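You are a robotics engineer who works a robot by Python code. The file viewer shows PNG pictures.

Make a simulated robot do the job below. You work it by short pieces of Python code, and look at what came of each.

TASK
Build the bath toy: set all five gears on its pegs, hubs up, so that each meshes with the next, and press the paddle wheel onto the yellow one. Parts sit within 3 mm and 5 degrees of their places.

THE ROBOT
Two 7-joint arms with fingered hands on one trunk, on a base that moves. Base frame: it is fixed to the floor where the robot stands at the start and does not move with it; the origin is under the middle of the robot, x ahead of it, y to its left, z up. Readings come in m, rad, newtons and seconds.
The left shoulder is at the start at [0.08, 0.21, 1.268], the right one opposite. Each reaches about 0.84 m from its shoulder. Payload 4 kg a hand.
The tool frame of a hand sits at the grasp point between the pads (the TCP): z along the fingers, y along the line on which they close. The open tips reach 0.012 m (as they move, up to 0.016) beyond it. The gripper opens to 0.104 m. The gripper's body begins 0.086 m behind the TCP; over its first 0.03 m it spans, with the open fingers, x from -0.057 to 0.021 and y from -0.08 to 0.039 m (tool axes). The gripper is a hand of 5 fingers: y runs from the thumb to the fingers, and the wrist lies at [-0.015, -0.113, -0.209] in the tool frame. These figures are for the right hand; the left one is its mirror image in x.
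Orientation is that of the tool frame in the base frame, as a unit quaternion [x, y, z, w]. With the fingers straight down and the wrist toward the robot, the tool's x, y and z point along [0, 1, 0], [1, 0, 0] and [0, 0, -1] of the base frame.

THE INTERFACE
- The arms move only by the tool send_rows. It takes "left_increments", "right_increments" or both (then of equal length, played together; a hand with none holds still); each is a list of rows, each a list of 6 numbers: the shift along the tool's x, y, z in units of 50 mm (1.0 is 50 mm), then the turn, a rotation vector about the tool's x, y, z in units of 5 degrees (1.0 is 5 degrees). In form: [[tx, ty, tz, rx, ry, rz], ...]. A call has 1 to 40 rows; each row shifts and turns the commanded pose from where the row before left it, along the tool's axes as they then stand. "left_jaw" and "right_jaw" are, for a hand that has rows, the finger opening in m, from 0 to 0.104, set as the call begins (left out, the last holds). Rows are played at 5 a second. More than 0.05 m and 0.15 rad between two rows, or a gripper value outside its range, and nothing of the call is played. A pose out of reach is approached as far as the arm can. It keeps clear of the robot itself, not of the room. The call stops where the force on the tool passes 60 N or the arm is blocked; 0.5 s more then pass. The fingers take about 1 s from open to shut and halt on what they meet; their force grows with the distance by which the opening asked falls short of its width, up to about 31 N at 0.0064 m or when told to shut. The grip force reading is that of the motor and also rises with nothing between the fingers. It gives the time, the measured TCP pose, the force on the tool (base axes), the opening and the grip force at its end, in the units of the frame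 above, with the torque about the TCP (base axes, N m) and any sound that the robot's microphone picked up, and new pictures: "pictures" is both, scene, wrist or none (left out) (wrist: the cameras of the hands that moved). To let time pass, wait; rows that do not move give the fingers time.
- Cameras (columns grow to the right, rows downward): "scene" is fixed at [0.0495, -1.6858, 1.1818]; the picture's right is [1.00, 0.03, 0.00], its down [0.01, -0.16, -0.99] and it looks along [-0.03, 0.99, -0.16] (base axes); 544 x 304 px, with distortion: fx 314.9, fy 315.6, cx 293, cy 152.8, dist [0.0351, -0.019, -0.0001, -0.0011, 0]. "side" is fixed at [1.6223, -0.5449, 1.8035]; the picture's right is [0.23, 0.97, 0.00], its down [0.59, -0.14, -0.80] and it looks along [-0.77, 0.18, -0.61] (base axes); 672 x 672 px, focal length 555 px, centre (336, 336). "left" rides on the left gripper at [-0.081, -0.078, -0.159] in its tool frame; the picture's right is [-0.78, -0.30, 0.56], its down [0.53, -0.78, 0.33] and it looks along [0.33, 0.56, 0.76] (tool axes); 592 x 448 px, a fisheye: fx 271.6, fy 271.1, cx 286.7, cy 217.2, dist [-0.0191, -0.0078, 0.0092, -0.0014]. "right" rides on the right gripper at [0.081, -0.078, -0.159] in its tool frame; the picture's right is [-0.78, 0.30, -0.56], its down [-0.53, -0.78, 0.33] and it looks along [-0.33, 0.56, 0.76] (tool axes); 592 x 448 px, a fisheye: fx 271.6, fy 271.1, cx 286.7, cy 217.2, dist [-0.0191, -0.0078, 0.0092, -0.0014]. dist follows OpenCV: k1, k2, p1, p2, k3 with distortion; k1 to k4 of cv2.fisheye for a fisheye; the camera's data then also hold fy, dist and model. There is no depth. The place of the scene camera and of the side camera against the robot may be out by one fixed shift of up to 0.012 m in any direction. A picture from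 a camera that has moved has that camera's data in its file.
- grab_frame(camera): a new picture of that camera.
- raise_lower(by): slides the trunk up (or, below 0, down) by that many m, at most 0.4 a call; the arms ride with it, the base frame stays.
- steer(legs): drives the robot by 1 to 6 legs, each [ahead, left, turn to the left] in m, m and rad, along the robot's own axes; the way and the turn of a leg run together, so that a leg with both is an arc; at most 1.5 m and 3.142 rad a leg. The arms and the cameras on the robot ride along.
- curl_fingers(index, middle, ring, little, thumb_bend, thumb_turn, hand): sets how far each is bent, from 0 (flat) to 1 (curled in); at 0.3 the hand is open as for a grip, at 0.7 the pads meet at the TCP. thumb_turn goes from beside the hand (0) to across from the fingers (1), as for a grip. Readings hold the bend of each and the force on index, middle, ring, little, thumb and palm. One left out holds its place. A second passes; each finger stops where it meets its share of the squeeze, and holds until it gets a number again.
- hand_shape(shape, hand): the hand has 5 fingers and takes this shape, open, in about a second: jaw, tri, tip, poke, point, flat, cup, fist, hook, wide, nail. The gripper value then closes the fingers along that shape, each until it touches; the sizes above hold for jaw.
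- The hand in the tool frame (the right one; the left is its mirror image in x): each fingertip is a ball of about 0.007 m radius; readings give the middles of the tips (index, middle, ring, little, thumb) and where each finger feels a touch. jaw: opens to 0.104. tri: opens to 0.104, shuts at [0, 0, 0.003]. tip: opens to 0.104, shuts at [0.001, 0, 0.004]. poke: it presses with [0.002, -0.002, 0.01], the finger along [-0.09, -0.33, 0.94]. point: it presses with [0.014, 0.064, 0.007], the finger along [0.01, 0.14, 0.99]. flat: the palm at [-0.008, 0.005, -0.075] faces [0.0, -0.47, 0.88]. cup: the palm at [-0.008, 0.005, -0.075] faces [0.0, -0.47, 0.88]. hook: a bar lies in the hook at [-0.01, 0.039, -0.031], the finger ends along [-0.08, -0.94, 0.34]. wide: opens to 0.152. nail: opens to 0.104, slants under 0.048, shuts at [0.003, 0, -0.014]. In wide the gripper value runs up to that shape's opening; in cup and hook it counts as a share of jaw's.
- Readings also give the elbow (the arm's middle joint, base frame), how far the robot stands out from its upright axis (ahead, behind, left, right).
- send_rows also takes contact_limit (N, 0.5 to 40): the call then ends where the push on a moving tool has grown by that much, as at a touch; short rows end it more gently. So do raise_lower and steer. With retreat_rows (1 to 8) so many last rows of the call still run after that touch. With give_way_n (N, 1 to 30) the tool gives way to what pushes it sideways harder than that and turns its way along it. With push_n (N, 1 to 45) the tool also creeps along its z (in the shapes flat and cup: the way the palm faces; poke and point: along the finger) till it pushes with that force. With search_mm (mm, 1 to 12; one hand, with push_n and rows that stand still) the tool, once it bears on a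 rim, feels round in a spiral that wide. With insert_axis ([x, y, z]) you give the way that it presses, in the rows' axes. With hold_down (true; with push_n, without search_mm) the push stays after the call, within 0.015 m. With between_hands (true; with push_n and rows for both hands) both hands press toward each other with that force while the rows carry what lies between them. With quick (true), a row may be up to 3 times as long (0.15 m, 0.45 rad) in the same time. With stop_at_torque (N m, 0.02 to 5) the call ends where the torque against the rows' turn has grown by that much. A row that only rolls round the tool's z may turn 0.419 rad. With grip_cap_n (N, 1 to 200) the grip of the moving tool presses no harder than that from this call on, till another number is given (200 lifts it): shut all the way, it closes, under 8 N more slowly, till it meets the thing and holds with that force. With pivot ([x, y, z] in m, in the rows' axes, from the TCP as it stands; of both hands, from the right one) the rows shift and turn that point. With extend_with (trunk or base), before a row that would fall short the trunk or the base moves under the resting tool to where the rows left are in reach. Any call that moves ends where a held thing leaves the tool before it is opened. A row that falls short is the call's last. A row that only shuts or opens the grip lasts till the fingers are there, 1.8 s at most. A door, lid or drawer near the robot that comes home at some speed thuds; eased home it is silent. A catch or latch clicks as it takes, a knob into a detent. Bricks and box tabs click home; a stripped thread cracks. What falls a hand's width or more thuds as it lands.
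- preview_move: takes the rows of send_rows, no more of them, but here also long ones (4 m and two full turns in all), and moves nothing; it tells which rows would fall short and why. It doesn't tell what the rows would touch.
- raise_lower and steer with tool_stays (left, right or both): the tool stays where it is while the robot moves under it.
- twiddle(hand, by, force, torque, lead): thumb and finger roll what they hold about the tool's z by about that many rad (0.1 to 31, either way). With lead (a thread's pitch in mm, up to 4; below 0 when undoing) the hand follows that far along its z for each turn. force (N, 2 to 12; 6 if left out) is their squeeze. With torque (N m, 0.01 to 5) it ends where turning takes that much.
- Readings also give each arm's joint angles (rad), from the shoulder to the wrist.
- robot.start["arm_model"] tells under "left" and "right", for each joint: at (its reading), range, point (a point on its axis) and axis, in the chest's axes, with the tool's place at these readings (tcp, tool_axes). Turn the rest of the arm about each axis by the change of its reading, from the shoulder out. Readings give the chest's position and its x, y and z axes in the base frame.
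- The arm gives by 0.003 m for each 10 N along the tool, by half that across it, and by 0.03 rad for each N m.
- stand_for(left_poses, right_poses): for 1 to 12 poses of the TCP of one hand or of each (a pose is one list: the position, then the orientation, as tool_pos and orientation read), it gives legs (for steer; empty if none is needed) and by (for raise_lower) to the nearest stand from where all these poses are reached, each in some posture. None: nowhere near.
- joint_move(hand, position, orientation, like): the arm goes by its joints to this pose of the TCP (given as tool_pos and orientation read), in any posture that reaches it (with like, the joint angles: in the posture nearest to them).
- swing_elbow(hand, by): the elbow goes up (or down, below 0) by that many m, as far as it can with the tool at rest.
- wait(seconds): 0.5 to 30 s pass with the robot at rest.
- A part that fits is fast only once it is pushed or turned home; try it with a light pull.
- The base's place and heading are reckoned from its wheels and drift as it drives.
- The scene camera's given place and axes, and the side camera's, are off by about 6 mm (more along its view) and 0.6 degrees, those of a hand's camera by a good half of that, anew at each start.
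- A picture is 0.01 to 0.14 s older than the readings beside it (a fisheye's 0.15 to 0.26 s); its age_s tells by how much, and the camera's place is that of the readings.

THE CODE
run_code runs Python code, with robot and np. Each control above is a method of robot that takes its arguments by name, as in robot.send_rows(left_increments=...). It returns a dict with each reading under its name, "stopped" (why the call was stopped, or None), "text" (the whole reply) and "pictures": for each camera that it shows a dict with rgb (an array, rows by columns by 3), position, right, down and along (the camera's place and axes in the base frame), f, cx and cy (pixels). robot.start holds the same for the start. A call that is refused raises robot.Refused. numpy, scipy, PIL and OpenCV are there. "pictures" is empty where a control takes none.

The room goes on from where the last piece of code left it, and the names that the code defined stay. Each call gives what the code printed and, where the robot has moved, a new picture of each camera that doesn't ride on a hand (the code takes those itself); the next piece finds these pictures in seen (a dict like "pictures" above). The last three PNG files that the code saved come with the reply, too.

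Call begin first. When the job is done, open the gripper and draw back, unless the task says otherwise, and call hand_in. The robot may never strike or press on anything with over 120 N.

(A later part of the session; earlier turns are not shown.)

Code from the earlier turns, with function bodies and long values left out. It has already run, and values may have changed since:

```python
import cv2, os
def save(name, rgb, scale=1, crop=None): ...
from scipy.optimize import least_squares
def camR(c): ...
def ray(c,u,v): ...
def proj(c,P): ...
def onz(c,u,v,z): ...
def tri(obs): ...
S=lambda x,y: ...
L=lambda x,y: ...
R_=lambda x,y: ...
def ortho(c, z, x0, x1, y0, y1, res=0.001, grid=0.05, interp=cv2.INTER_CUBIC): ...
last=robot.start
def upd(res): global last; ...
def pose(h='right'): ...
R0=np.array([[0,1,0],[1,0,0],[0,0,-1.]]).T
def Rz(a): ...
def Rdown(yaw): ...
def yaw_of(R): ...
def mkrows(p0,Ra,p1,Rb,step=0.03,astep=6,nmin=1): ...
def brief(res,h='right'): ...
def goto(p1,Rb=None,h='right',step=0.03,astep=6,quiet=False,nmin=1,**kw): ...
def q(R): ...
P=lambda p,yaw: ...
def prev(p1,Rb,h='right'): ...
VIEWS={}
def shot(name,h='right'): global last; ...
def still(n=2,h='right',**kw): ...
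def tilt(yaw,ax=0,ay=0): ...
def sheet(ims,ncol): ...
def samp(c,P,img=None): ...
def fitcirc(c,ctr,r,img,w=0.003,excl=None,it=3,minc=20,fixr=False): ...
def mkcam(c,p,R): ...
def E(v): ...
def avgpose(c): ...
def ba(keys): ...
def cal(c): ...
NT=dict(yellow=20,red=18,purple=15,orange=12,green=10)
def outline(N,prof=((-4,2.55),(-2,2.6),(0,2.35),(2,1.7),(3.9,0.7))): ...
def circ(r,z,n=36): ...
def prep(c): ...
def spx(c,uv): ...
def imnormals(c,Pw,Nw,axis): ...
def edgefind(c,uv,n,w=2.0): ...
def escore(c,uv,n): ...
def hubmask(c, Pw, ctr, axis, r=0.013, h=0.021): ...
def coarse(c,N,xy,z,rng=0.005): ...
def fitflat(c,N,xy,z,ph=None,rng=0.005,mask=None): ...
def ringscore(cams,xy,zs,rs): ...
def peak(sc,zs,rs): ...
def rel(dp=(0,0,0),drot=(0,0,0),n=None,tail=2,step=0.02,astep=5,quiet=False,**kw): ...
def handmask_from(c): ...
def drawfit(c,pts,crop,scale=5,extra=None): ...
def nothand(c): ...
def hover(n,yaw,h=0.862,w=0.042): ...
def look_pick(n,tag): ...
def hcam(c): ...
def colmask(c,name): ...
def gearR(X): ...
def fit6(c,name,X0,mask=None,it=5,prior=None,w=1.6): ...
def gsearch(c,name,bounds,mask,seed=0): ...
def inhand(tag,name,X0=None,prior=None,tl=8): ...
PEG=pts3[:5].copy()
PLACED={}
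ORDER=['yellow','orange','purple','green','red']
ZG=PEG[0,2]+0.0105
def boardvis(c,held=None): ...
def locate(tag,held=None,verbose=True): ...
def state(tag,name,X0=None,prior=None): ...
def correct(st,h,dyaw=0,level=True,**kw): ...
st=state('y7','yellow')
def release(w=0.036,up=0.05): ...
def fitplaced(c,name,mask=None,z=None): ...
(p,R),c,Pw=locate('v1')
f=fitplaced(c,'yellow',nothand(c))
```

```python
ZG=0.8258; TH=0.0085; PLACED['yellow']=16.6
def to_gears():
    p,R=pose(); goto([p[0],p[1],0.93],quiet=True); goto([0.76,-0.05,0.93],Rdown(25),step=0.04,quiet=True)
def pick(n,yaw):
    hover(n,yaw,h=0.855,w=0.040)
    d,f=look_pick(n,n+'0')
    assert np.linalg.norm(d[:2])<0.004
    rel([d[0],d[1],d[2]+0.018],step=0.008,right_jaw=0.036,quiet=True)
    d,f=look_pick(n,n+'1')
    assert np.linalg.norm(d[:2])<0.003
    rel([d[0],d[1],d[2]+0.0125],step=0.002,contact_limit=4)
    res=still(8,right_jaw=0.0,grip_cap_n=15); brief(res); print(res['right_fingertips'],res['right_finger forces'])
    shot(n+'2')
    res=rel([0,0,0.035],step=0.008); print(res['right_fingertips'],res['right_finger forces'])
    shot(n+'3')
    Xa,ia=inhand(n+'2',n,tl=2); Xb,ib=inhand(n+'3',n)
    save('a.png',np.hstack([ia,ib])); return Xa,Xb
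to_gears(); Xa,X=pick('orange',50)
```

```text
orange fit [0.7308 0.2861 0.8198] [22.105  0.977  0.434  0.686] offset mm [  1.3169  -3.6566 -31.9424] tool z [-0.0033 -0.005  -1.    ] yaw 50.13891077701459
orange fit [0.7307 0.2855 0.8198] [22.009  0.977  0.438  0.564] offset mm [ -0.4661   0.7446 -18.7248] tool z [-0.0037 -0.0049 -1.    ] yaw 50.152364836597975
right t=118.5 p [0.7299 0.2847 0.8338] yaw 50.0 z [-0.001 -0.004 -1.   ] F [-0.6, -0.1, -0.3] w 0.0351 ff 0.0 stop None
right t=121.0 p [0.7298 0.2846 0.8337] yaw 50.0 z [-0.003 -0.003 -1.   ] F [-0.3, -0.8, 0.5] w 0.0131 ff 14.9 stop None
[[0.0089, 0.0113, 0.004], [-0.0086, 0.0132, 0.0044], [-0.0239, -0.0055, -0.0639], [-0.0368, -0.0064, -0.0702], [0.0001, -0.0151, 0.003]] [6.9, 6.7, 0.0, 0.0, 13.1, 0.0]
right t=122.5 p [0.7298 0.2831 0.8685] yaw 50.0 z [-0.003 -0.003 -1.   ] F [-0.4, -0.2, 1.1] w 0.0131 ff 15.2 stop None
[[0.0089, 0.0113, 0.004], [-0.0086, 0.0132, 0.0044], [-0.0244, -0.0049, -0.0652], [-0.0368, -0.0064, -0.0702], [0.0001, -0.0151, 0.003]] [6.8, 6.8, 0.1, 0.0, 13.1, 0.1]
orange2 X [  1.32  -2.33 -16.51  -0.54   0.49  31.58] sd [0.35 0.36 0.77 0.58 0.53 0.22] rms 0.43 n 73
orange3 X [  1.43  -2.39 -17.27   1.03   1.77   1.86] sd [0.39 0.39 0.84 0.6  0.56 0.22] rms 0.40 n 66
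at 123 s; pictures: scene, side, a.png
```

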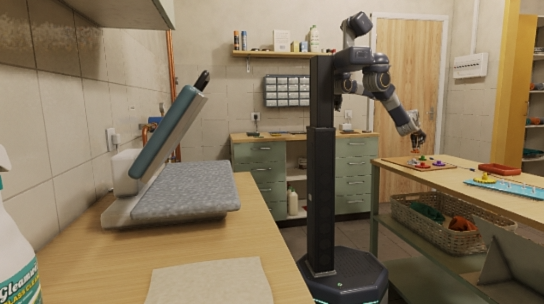

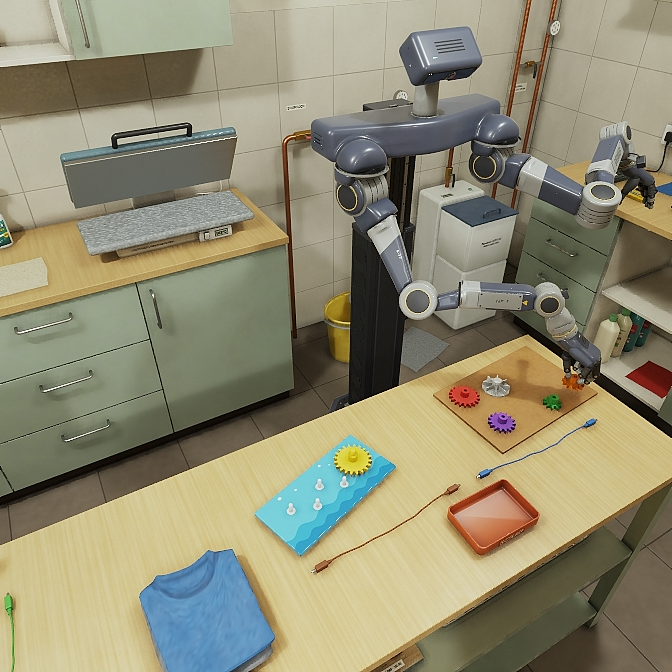

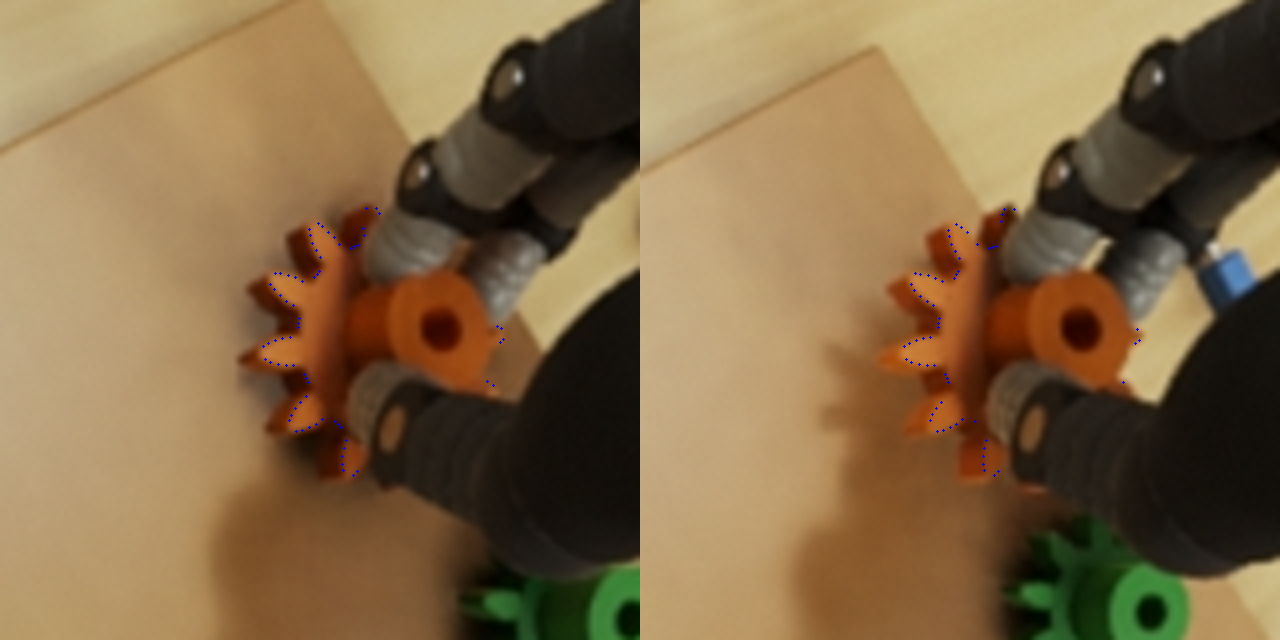

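```python
HH=0.0163
def fit7(c,name,X0,mask,z0,zsd=0.3,it=5,w=1.3,tsd=6):
    N=NT[name]; M,Nn=outline(N); Rn=M/np.linalg.norm(M,axis=1)[:,None]
    Bm,Bn=circ(0.0041,HH,20); Hm,Hn=circ(0.011,HH,30)
    A=np.vstack([M,Bm,Hm]); An=np.vstack([Nn,Bn,Hn]); ty=np.r_[np.zeros(len(M)),np.ones(20),2*np.ones(30)]
    Dr=np.vstack([Rn,0*Bn,0*Hn]); Db=np.vstack([0*Rn,Bn,0*Hn]); Dn=np.vstack([Nn,0*Bn,0*Hn])
    X=np.r_[X0[:6],0,0,0].astype(float)
    # slide the first guess along the sight line to the known height
    d=X[:3]*1e-3-c['position']; X[:3]+=d/d[2]*(z0-X[2])
    W=lambda X:(A+(Dr*X[6]+Db*X[7]+Dn*X[8])*1e-3)@gearR(X).T+X[:3]*1e-3
    for k in range(it):
        R=gearR(X); Pw=W(X); uv,n=imnormals(c,Pw,An@R.T,R[:,2]); e,g=edgefind(c,uv,n,w if k>1 else w*1.5)
        ok=(g>6)&(hubmask(c,Pw,X[:3]*1e-3,R[:,2],0.0125,0.017)|(ty>0))&(mask(uv)|(ty==1))
        wt=np.where(ty==1,1.3,1.0)[ok]
        f=least_squares(lambda X:np.r_[((proj(c,W(X)[ok])-e[ok])*n[ok]).sum(1)*wt,(X[2]-z0)/zsd*0.5,X[3:5]/tsd*.3,X[6]/0.4*.3,X[7]*.3,X[8]/0.3*.3],X,loss='soft_l1',f_scale=0.3); X=f.x
    sd=np.sqrt(np.diag(np.linalg.inv(f.jac.T@f.jac)))*0.3
    return X,sd,np.sqrt(np.mean(f.fun**2)),Pw[ok]
ZH={}
def inhand(tag,name,X0=None,prior=None,tl=8):
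    c=hcam(tag); N=NT[name]; mk=nothand(c); z0=ZH[name]
    if X0 is None: X0=gsearch(c,name,[(-6,5),(-4,4),(z0-2.5,z0+.5),(-tl,tl),(-tl,tl),(-2,360/N+2)],mk)
    f=fit7(c,name,X0,mk,z0)
    print(tag,'X',f[0].round(2),'sd',f[1][:6].round(2),'rms %.2f n %d'%(f[2],len(f[3])))
    return f[0][:6],drawfit(c,[((0,0,255),f[3])],(190,200,320,340),5)
ZH['orange']=(0.8198-np.mean([avgpose(VIEWS['orange2'])[0][2],0.8338]))*1e3; print(ZH)
Xa,ia=inhand('orange2','orange',Xa); X,ib=inhand('orange3','orange',X)
def to_board(name,yaw,h=0.885):
    p,R=pose(); goto([p[0],p[1],0.92],quiet=True); goto([0.78,-0.05,0.92],Rdown(25),step=0.035,quiet=True)
    peg=PEG[ORDER.index(name)]
    goto([*peg[:2],0.92],Rdown(yaw),step=0.035,quiet=True); goto([*peg[:2],h],Rdown(yaw),step=0.015,quiet=True); still(2)
to_board('orange',0); shot('o4'); st=state('o4','orange',X)
def neighbour(st):
    name=st['name']; i=ORDER.index(name); nb=ORDER[i-1]; c=st['c']; mk=nothand(c)
    rad=0.002*NT[name]+0.006; tops=proj(c,np.vstack([circ(rad,0)[0]+st['top'],circ(rad,0)[0]+st['bot']]))
    m=np.zeros((448,592),np.uint8); cv2.fillConvexPoly(m,cv2.convexHull(tops.round().astype(np.int32)),1)
    mask=lambda uv: mk(uv)&(m[np.clip(uv[:,1].round().astype(int),0,447),np.clip(uv[:,0].round().astype(int),0,591)]==0)
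    f=fitplaced(c,nb,mask); phn=f[0][5]
    v=PEG[i]-PEG[i-1]; a=np.degrees(np.arctan2(v[1],v[0])); Na,Nb=NT[nb],NT[name]
    u=(phn-a)*Na/360            # neighbour's tooth off the line, in pitches
    want=a+180+(0.5-u)*360/Nb
    dy=(want-st['ph']+180/Nb)%(360/Nb)-180/Nb
    print('  mesh: turn by %.1f deg'%dy); st['nbpts']=f[3]
    return dy
dy=neighbour(st)
save('a.png',np.hstack([ia,ib,st['im']])); save('b.png',drawfit(st['c'],[((255,0,0),st['Pw']),((0,0,255),st['nbpts'])],(100,140,360,400),4))
```

```text
{'orange': np.float64(-14.130559760241134)}
orange2 X [  0.3   -0.82 -14.1    1.03   0.24  32.29  -1.12   0.13   0.43] sd [0.12 0.16 0.18 0.48 0.43 0.36] rms 0.29 n 100
orange3 X [  0.23  -0.88 -14.1    0.84   0.72   2.05  -0.97   0.1    0.36] sd [0.14 0.14 0.18 0.4  0.48 0.28] rms 0.33 n 96
o4 X [  0.4   -0.91 -14.09   0.34   2.16   4.72  -0.91   0.3    0.2 ] sd [0.13 0.19 0.18 0.6  0.46 0.42] rms 0.37 n 89
o4 loc corr [ 0.28  0.59 -0.61  0.3  -0.07  0.22] n 131 med 0.10
  tcp [ 0.8778 -0.3533  0.8858] bottom-peg mm [ 1.83  1.4  46.29] axis tilt deg [ 1.92 -0.55] phase 4.7
yellow off mm [-0.31 -0.17  0.1 ] tilt [0.38 0.61] phase 16.7 rms 0.30 n 260
  mesh: turn by -10.9 deg
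at 130 s; pictures: scene, side, a.png, b.png
```

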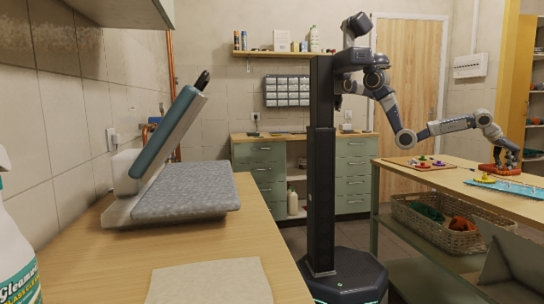

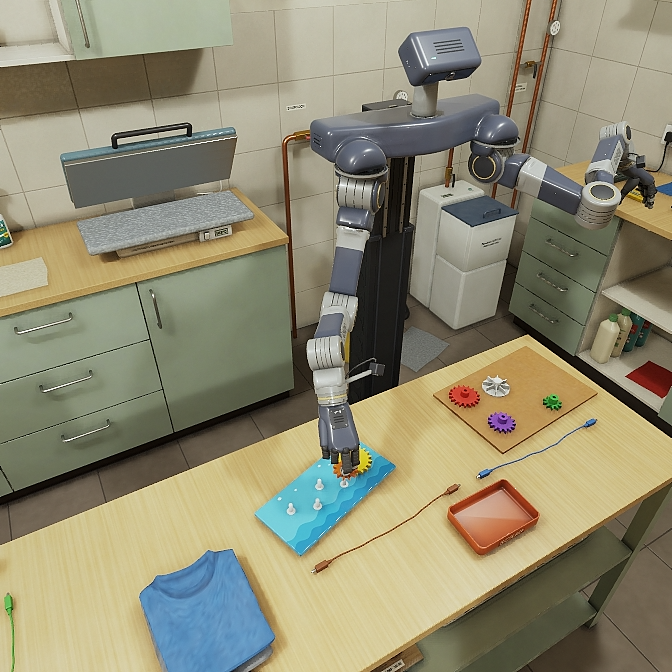

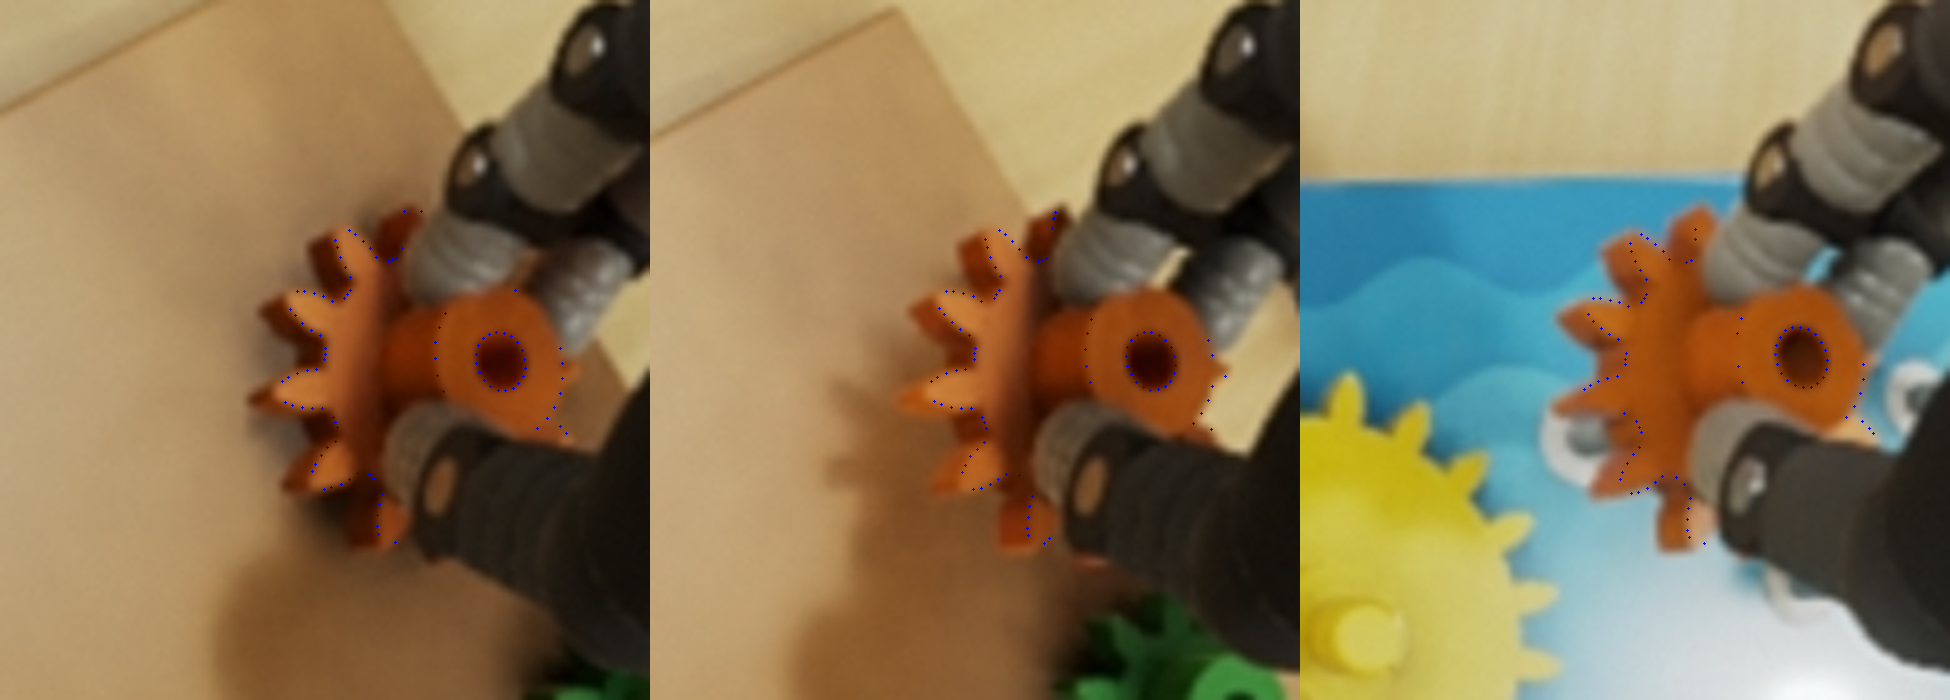

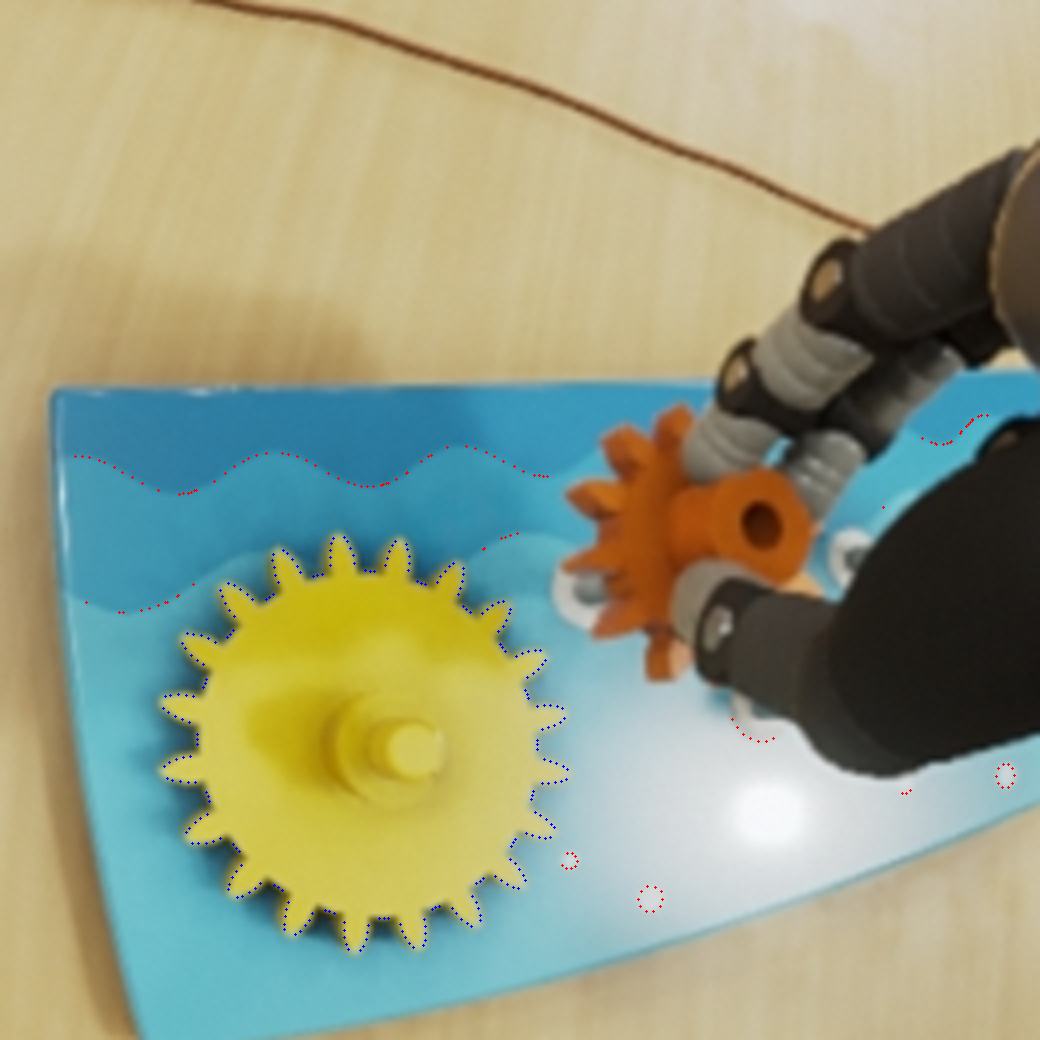

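```python
def state(tag,name,X0=None,fixed=None):
    X,im=inhand(tag,name,X0 if fixed is None else fixed)
    if fixed is not None: X=np.array(fixed,float)
    (p,R),c,Pw=locate(tag,(X,0.002*NT[name]+0.004))
    RH=R@R0.T; Rg=RH@gearR(X); top=p+RH@X[:3]*1e-3; ax=Rg[:,2]; bot=top-ax*TH
    peg=PEG[ORDER.index(name)]; ph=np.degrees(np.arctan2(Rg[1,0],Rg[0,0]))
    print('  tcp',p,'bottom-peg mm',((bot-peg)*1e3).round(2),'axis tilt deg',np.degrees(ax[:2]).round(2),'phase %.1f'%(ph%(360/NT[name])))
    return dict(X=X,im=im,p=p,R=R,c=c,top=top,bot=bot,ax=ax,ph=ph,peg=peg,Pw=Pw,name=name)
def show(st):
    N=NT[st['name']]; Rg=st['R']@R0.T@gearR(st['X'])
    save('a.png',drawfit(st['c'],[((255,0,0),st['Pw']),((0,0,255),st.get('nbpts',st['Pw'][:1])),((0,255,0),outline(N)[0]@Rg.T+st['top']),((255,0,255),circ(0.0092,0,24)[0]+st['peg'])],(130,170,350,370),5))
XF=[0.27,-0.87,-14.1,0.6,0.9,2.3]
st=state('o4','orange',fixed=XF); dy=neighbour(st)
correct(st,0.033,dy+30); shot('o5'); st=state('o5','orange',fixed=XF); dy=neighbour(st)
correct(st,0.027,dy); shot('o6'); st=state('o6','orange',fixed=XF); dy=neighbour(st); show(st)
```

```text
o4 X [  0.39  -0.89 -14.09   0.44   2.11   4.75  -0.92   0.31   0.21] sd [0.13 0.19 0.18 0.6  0.46 0.42] rms 0.38 n 89
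o4 loc corr [ 0.28  0.59 -0.61  0.3  -0.07  0.22] n 131 med 0.10
  tcp [ 0.8778 -0.3533  0.8858] bottom-peg mm [ 1.89  1.48 46.28] axis tilt deg [ 0.66 -0.81] phase 2.2
yellow off mm [-0.31 -0.17  0.1 ] tilt [0.38 0.61] phase 16.7 rms 0.30 n 260
  mesh: turn by -8.4 deg
right t=132.7 p [ 0.8756 -0.3547  0.872 ] yaw 21.6 z [ 0.016 -0.001 -1.   ] F [0.5, -0.8, -0.6] w 0.0133 ff 15.1 stop None
o5 X [  0.58  -0.87 -14.07   0.68   1.39   5.14  -0.97   0.21   0.28] sd [0.12 0.17 0.19 0.49 0.38 0.35] rms 0.35 n 93
o5 loc corr [ 0.32  0.89 -0.28  0.39  0.01  0.17] n 134 med 0.14
  tcp [ 0.8756 -0.354   0.8721] bottom-peg mm [ 0.35  0.88 32.52] axis tilt deg [ 0.09 -0.17] phase 23.9
yellow off mm [-0.14  0.25 -0.27] tilt [0.16 0.24] phase 16.7 rms 0.32 n 260
  mesh: turn by -0.0 deg
right t=133.6 p [ 0.8745 -0.3558  0.8673] yaw 21.4 z [ 0.016 -0.008 -1.   ] F [-0.1, 0.3, -1.1] w 0.0123 ff 14.8 stop None
o6 X [  0.46  -0.89 -14.11   0.74   1.85   4.78  -0.91   0.2    0.26] sd [0.11 0.16 0.18 0.47 0.37 0.34] rms 0.34 n 96
o6 loc corr [ 1.19  0.85 -0.73  0.93 -0.02 -0.07] n 134 med 0.18
  tcp [ 0.8757 -0.3552  0.8664] bottom-peg mm [ 0.34 -0.55 26.88] axis tilt deg [0.13 0.2 ] phase 23.8
yellow off mm [-0.14  0.26 -0.32] tilt [-0.08  0.03] phase 16.7 rms 0.34 n 260
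  mesh: turn by 0.2 deg
at 134 s; pictures: scene, side, a.png
```

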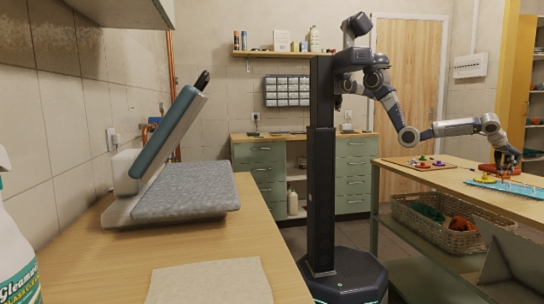

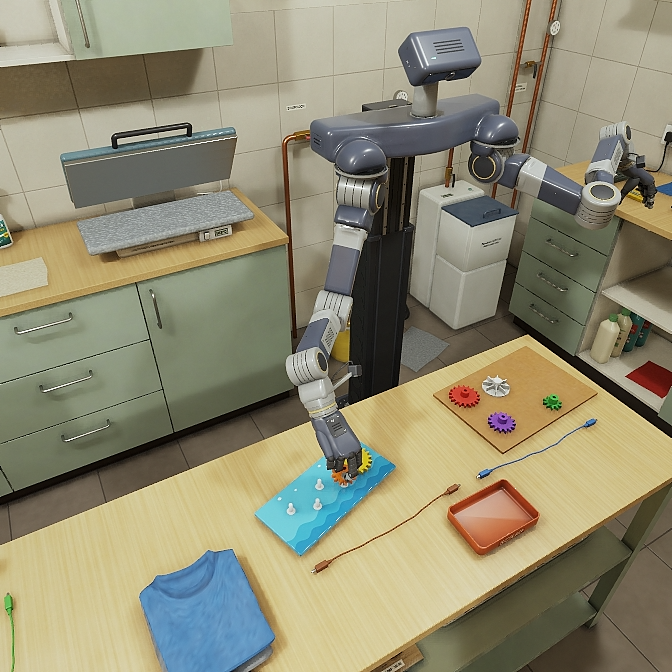

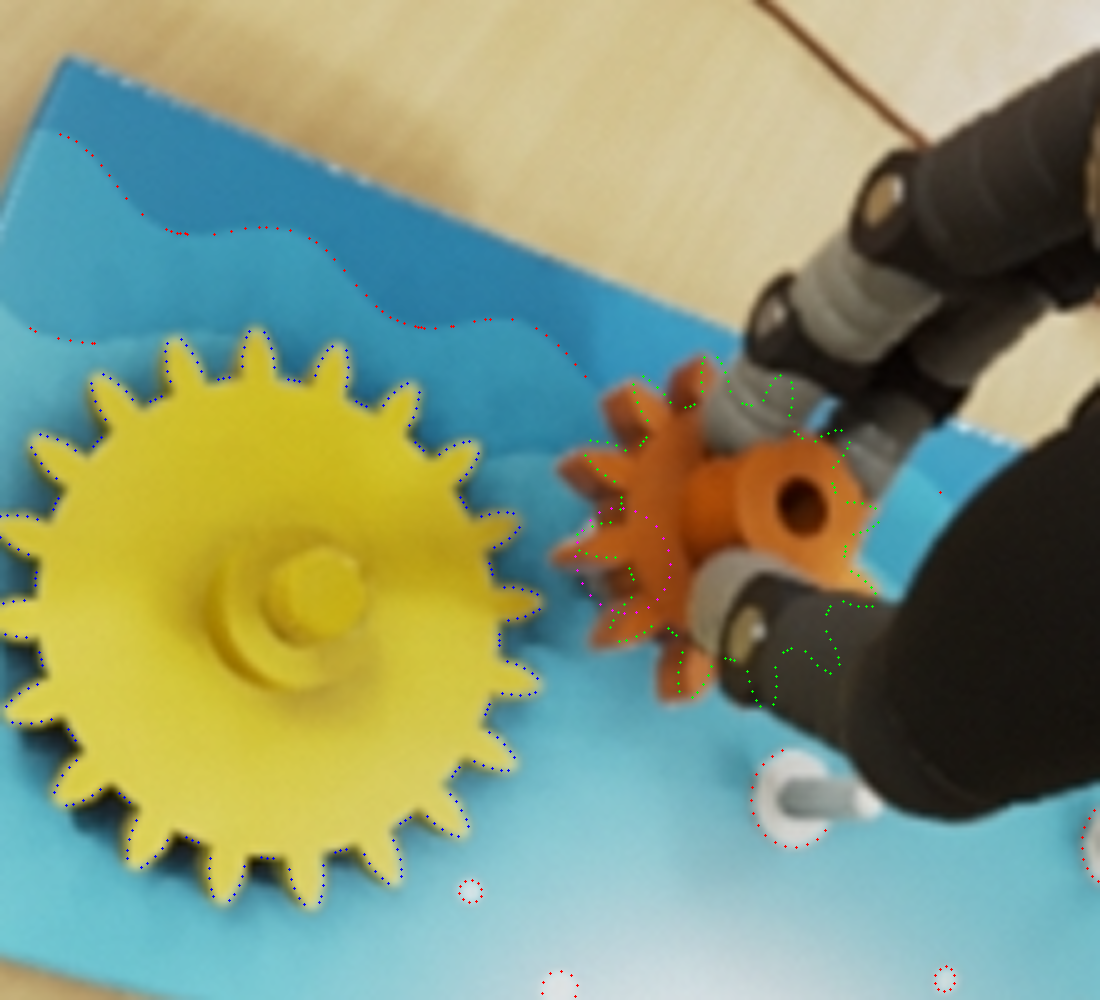

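```python
e=st['peg']-st['bot']
rel([e[0]*.8,e[1]*.8,-0.001],(0,0,-1),quiet=True)
res=rel([0,0,-0.0145],step=0.001,tail=2,contact_limit=3)
shot('o7'); st=state('o7','orange',XF); dy=neighbour(st); show(st)
```

```text
right t=137.9 p [ 0.8743 -0.3541  0.851 ] yaw 20.7 z [ 0.015 -0.01  -1.   ] F [0.8, -1.3, 0.1] w 0.0118 ff 14.8 stop None
o7 X [  0.04  -1.27 -14.12  -2.26   1.14   3.64  -1.13   0.04   0.4 ] sd [0.12 0.12 0.18 0.34 0.39 0.22] rms 0.38 n 89
o7 loc corr [ 0.63  0.32 -0.43  0.57  0.09 -0.2 ] n 133 med 0.18
  tcp [ 0.8752 -0.3539  0.8506] bottom-peg mm [-0.11 -0.12 11.01] axis tilt deg [-0.57  3.08] phase 24.2
yellow off mm [-0.26  0.2  -0.3 ] tilt [0.09 0.14] phase 16.7 rms 0.33 n 223
  mesh: turn by -0.3 deg
at 138 s; pictures: scene, side, a.png
```

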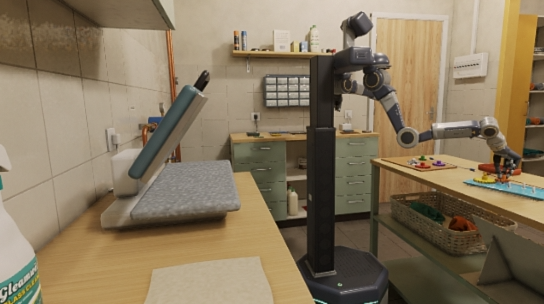

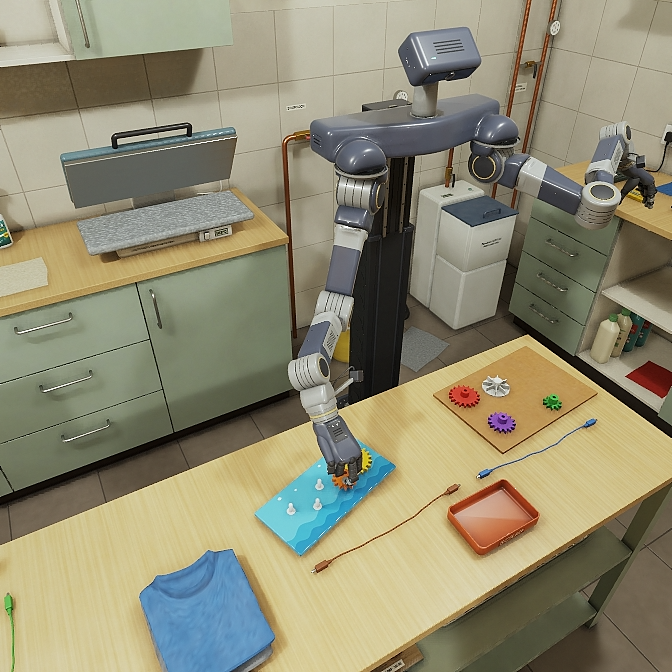

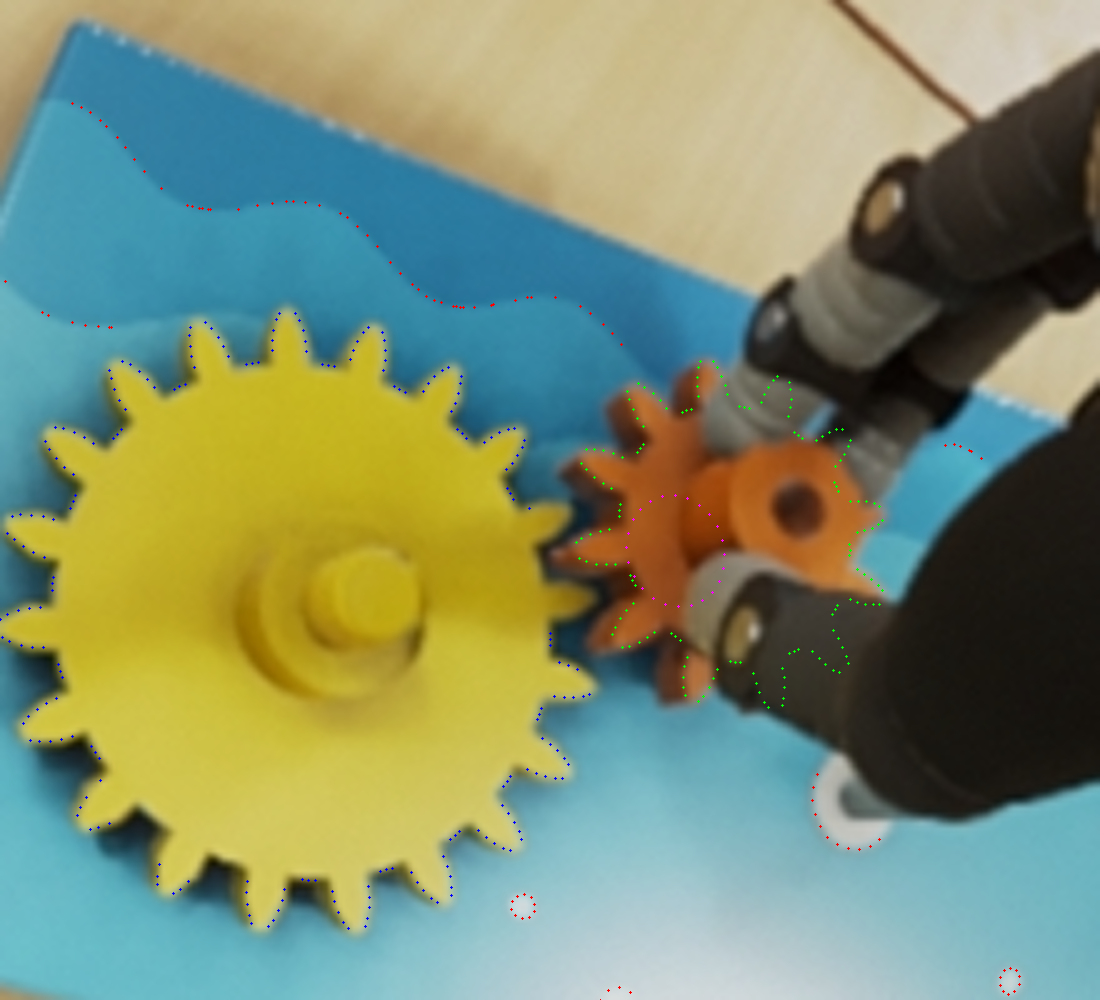

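```python
rel([0.0003,-0.0009,-0.001],quiet=True,tail=0)
res=rel([0,0,-0.013],step=0.001,tail=0,contact_limit=4)
still(2); shot('o8'); st=state('o8','orange',st['X'])
assert (st['bot']-st['peg'])[2]<0.002
release(); PLACED['orange']=None
def check(tag,p=[0.87,-0.45,0.90],yaw=5):
    goto(p,Rdown(yaw),quiet=True); still(3); shot(tag)
    (p,R),c,Pw=locate(tag); pts=[((255,0,0),Pw)]
    for n in PLACED:
        f=fitplaced(c,n,nothand(c)); PLACED[n]=f[0][5]%(360/NT[n]); pts.append(((0,0,255),f[3]))
    save('a.png',drawfit(c,pts,(20,120,360,400),4))
check('v2')
```

```text
right t=142.2 p [ 0.8748 -0.3557  0.841 ] yaw 20.7 z [ 0.016 -0.011 -1.   ] F [-0.4, -0.1, 2.0] w 0.011 ff 15.0 stop stopped in row 14 (right hand): the force on the tool changed by as much as was asked; the commanded pose now lies on the row's line, as far along as the tool got
o8 X [  0.27  -1.05 -14.12   0.4    0.34   6.89  -0.88   0.11   0.39] sd [0.11 0.13 0.18 0.35 0.36 0.24] rms 0.37 n 91
o8 loc corr [-0.06 -0.04 -1.25  0.78  0.25 -0.06] n 135 med 0.19
  tcp [ 0.8753 -0.3549  0.8398] bottom-peg mm [ 0.12 -0.49  0.27] axis tilt deg [-0.47  0.31] phase 27.5
right t=145.0 p [ 0.8747 -0.3556  0.8401] yaw 20.7 z [ 0.015 -0.01  -1.   ] F [-0.2, 1.1, 0.7] w 0.036 ff 0.1 stop None
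v2 loc corr [ 0.6   0.45  0.02  0.4   0.05 -1.51] n 246 med 0.10
yellow off mm [-0.24  0.52 -0.82] tilt [-0.34 -1.05] phase 16.1 rms 0.29 n 207
orange off mm [ 0.49 -0.01 -1.6 ] tilt [ 0.37 -0.46] phase 27.4 rms 0.33 n 137
at 148 s; pictures: scene, side, a.png
```

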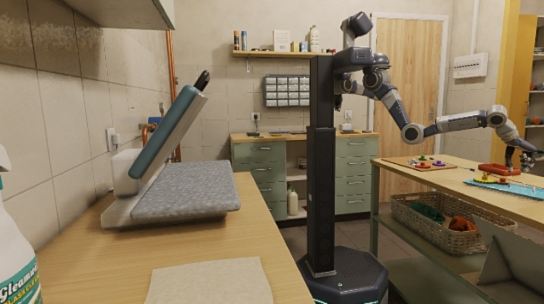

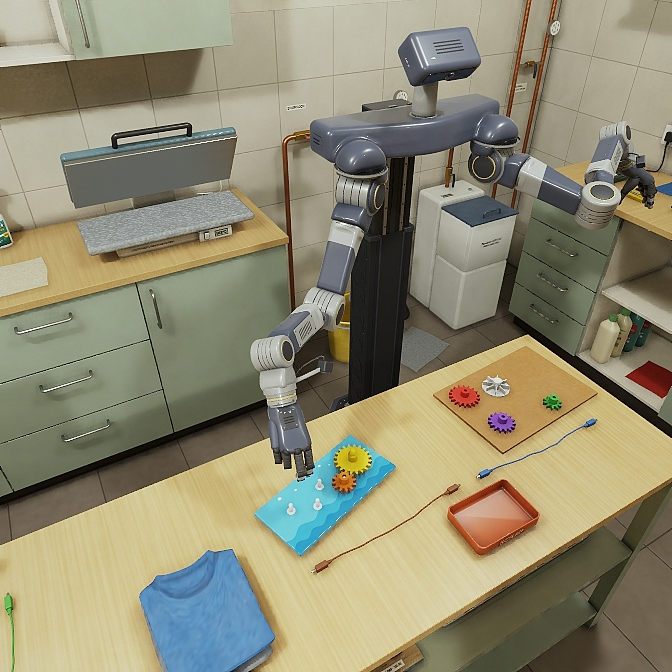

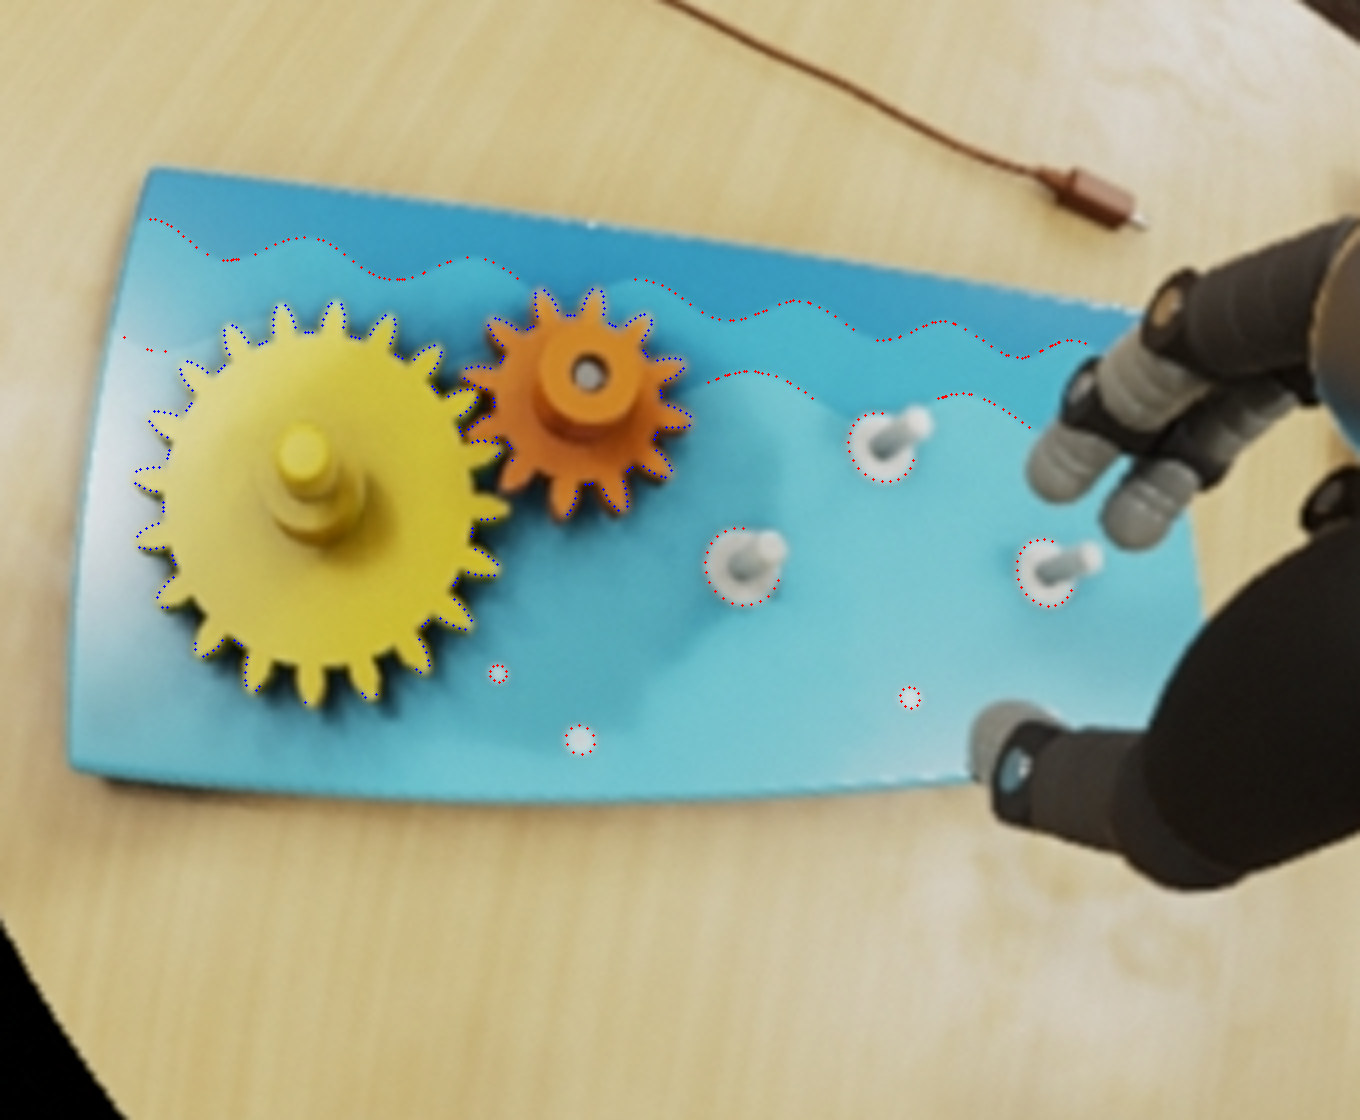

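```python
def pick(n,yaw):
    hover(n,yaw,h=0.856,w=0.040)
    d,f=look_pick(n,n+'0')
    assert np.linalg.norm(d[:2])<0.005
    rel([d[0],d[1],d[2]+0.018],step=0.008,right_jaw=0.036,quiet=True)
    d,f=look_pick(n,n+'1')
    assert np.linalg.norm(d[:2])<0.003
    r1=rel([d[0],d[1],d[2]+0.0128],step=0.002,contact_limit=4)
    res=still(8,right_jaw=0.0,grip_cap_n=15); brief(res); print(res['right_fingertips'],res['right_finger forces'])
    shot(n+'2')
    ZH[n]=(0.8198-np.mean([avgpose(VIEWS[n+'2'])[0][2]]*2+[r1['right_tool_pos'][2]]))*1e3; print(ZH)
    res=rel([0,0,0.035],step=0.008); print(res['right_fingertips'],res['right_finger forces'])
    shot(n+'3')
    Xa,ia=inhand(n+'2',n,tl=2); Xb,ib=inhand(n+'3',n)
    save('a.png',np.hstack([ia,ib])); return Xa,Xb
to_gears(); Xa,X=pick('purple',30)
```

```text
purple fit [0.7867 0.0626 0.8198] [15.154  0.986  0.38   0.651] offset mm [ -0.6783  -0.3391 -34.9282] tool z [-0.0044 -0.0042 -1.    ] yaw 30.026647777228426
purple fit [0.787  0.0628 0.8198] [15.334  0.988  0.327  0.369] offset mm [  0.703   -0.757  -18.2696] tool z [-0.0046 -0.0039 -1.    ] yaw 30.028349503968254
right t=157.7 p [0.7865 0.0608 0.834 ] yaw 29.9 z [-0.002 -0.003 -1.   ] F [0.5, 0.4, 0.4] w 0.0348 ff 0.0 stop None
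right t=160.1 p [0.7864 0.0608 0.8341] yaw 29.9 z [-0.001 -0.002 -1.   ] F [-0.2, -1.0, 0.2] w 0.0117 ff 14.6 stop None
[[0.0091, 0.0132, 0.0041], [-0.0094, 0.0107, 0.0031], [-0.0242, -0.0064, -0.0647], [-0.0361, -0.0071, -0.0692], [-0.0014, -0.0157, 0.003]] [9.5, 5.4, 0.0, 0.0, 13.2, 0.0]
{'orange': np.float64(-14.130559760241134), 'purple': np.float64(-14.317537795828228)}
right t=161.9 p [0.7855 0.0603 0.8687] yaw 29.9 z [-0.002 -0.003 -1.   ] F [-0.2, -0.1, -0.4] w 0.0122 ff 15.2 stop None
[[0.0083, 0.013, 0.0051], [-0.0094, 0.0107, 0.0031], [-0.0248, -0.0048, -0.0643], [-0.0365, -0.0049, -0.0714], [-0.0005, -0.0155, 0.0026]] [10.4, 5.5, 0.0, 0.0, 14.3, 0.0]
purple2 X [ -0.19   2.65 -14.33  -0.02   0.06  12.59  -0.77   0.11   0.17] sd [0.11 0.12 0.18 0.29 0.31 0.21] rms 0.27 n 61
purple3 X [ -0.45   2.35 -14.31  -2.19   2.51   9.68  -0.8    0.07   0.2 ] sd [0.11 0.11 0.18 0.26 0.28 0.15] rms 0.21 n 87
at 162 s; pictures: scene, side, a.png
```

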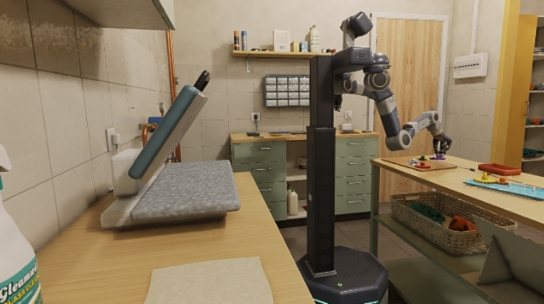

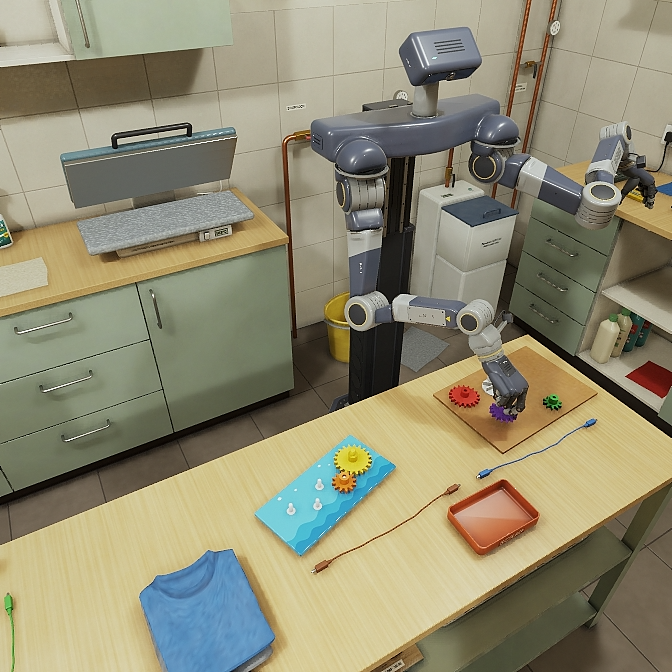

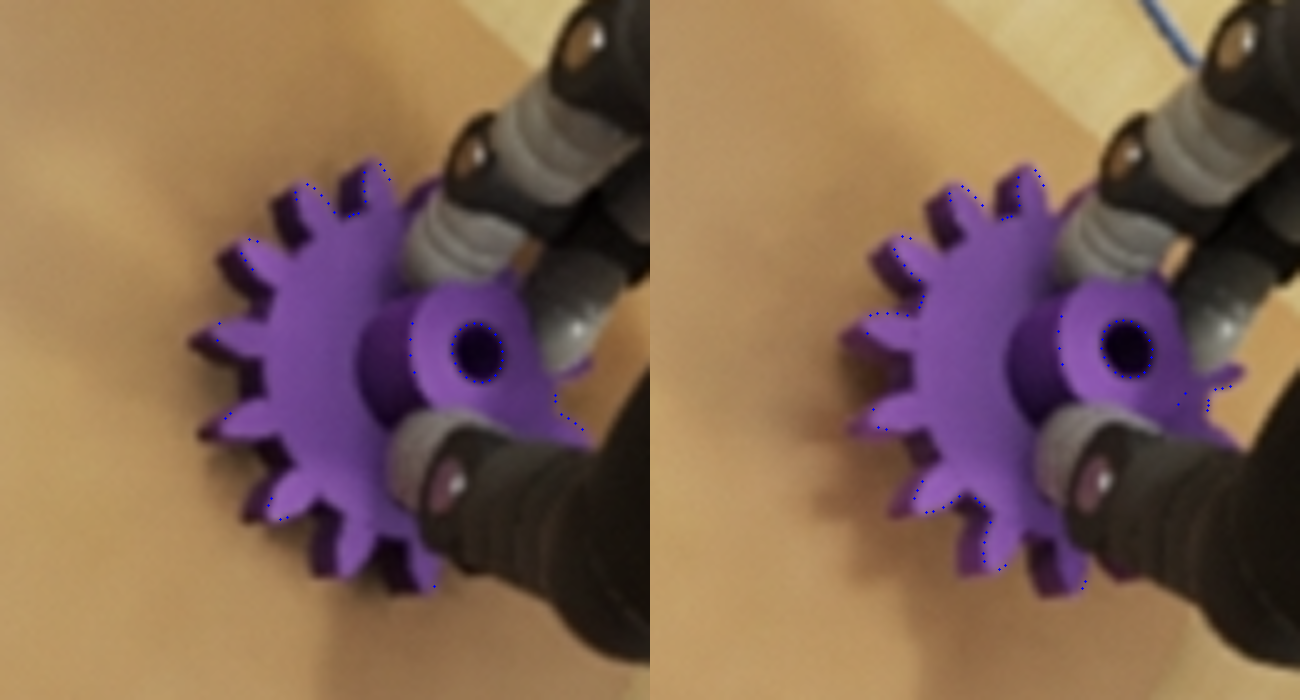

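```python
def nothand(c):
    v=c['rgb'].max(2).astype(int); chroma=v-c['rgb'].min(2)
    m=((chroma<38)&(v<165)).astype(np.uint8); m[:,:258]=0
    m=cv2.morphologyEx(m,cv2.MORPH_OPEN,np.ones((5,5),np.uint8)); m=cv2.dilate(m,np.ones((7,7),np.uint8))
    return lambda uv: m[np.clip(uv[:,1].round().astype(int),0,447),np.clip(uv[:,0].round().astype(int),0,591)]==0
X,_=inhand('purple3','purple',X)
to_board('purple',10); shot('u4'); st=state('u4','purple',X); dy=neighbour(st)
correct(st,0.033,dy); shot('u5'); st=state('u5','purple',st['X']); dy=neighbour(st)
correct(st,0.027,dy); shot('u6'); st=state('u6','purple',st['X']); dy=neighbour(st); show(st)
```

```text
purple3 X [ -0.43   2.37 -14.32  -2.13   2.48   9.68  -0.86   0.06   0.24] sd [0.1  0.1  0.18 0.25 0.27 0.14] rms 0.23 n 114
u4 X [ -1.14   3.53 -14.32   1.37   1.88  10.36  -0.72   0.18   0.08] sd [0.1  0.11 0.18 0.26 0.27 0.15] rms 0.31 n 124
u4 loc corr [ 0.25  0.56 -0.43  0.12 -0.1  -0.1 ] n 138 med 0.10
  tcp [ 0.8736 -0.4069  0.8857] bottom-peg mm [ 1.46  5.83 45.91] axis tilt deg [ 1.79 -1.  ] phase 20.5
orange off mm [-0.17 -0.36 -0.09] tilt [0.25 1.87] phase 27.4 rms 0.35 n 124
  mesh: turn by 0.3 deg
right t=170.2 p [ 0.8711 -0.4138  0.8733] yaw 10.1 z [ 0.03  -0.017 -0.999] F [1.1, -1.1, -0.1] w 0.0111 ff 15.1 stop None
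u5 X [ -1.05   3.54 -14.33   1.37   1.82  10.5   -0.77   0.18   0.11] sd [0.1  0.11 0.18 0.25 0.26 0.15] rms 0.30 n 126
u5 loc corr [-0.15  0.06 -0.24  0.06  0.13  0.05] n 137 med 0.11
  tcp [ 0.871  -0.413   0.8734] bottom-peg mm [-0.39 -0.63 33.47] axis tilt deg [ 0.28 -0.03] phase 20.6
orange off mm [ 0.56 -0.35 -1.42] tilt [0.13 1.54] phase 27.3 rms 0.33 n 136
  mesh: turn by 0.2 deg
right t=171.1 p [ 0.8715 -0.4121  0.8668] yaw 10.6 z [ 0.04  -0.018 -0.999] F [-0.2, 0.7, 0.8] w 0.0112 ff 15.3 stop None
u6 X [ -1.15   3.7  -14.33   1.38   1.91   9.81  -0.75   0.17   0.12] sd [0.1  0.11 0.18 0.27 0.25 0.14] rms 0.32 n 126
u6 loc corr [ 0.35  0.57 -0.25  0.18  0.04 -0.24] n 133 med 0.11
  tcp [ 0.8718 -0.4115  0.8673] bottom-peg mm [ 0.42  0.91 27.38] axis tilt deg [-0.1  -0.01] phase 20.4
orange off mm [ 0.73 -0.4  -1.61] tilt [0.9  1.13] phase 27.6 rms 0.38 n 128
  mesh: turn by 0.2 deg
at 171 s; pictures: scene, side, a.png
```

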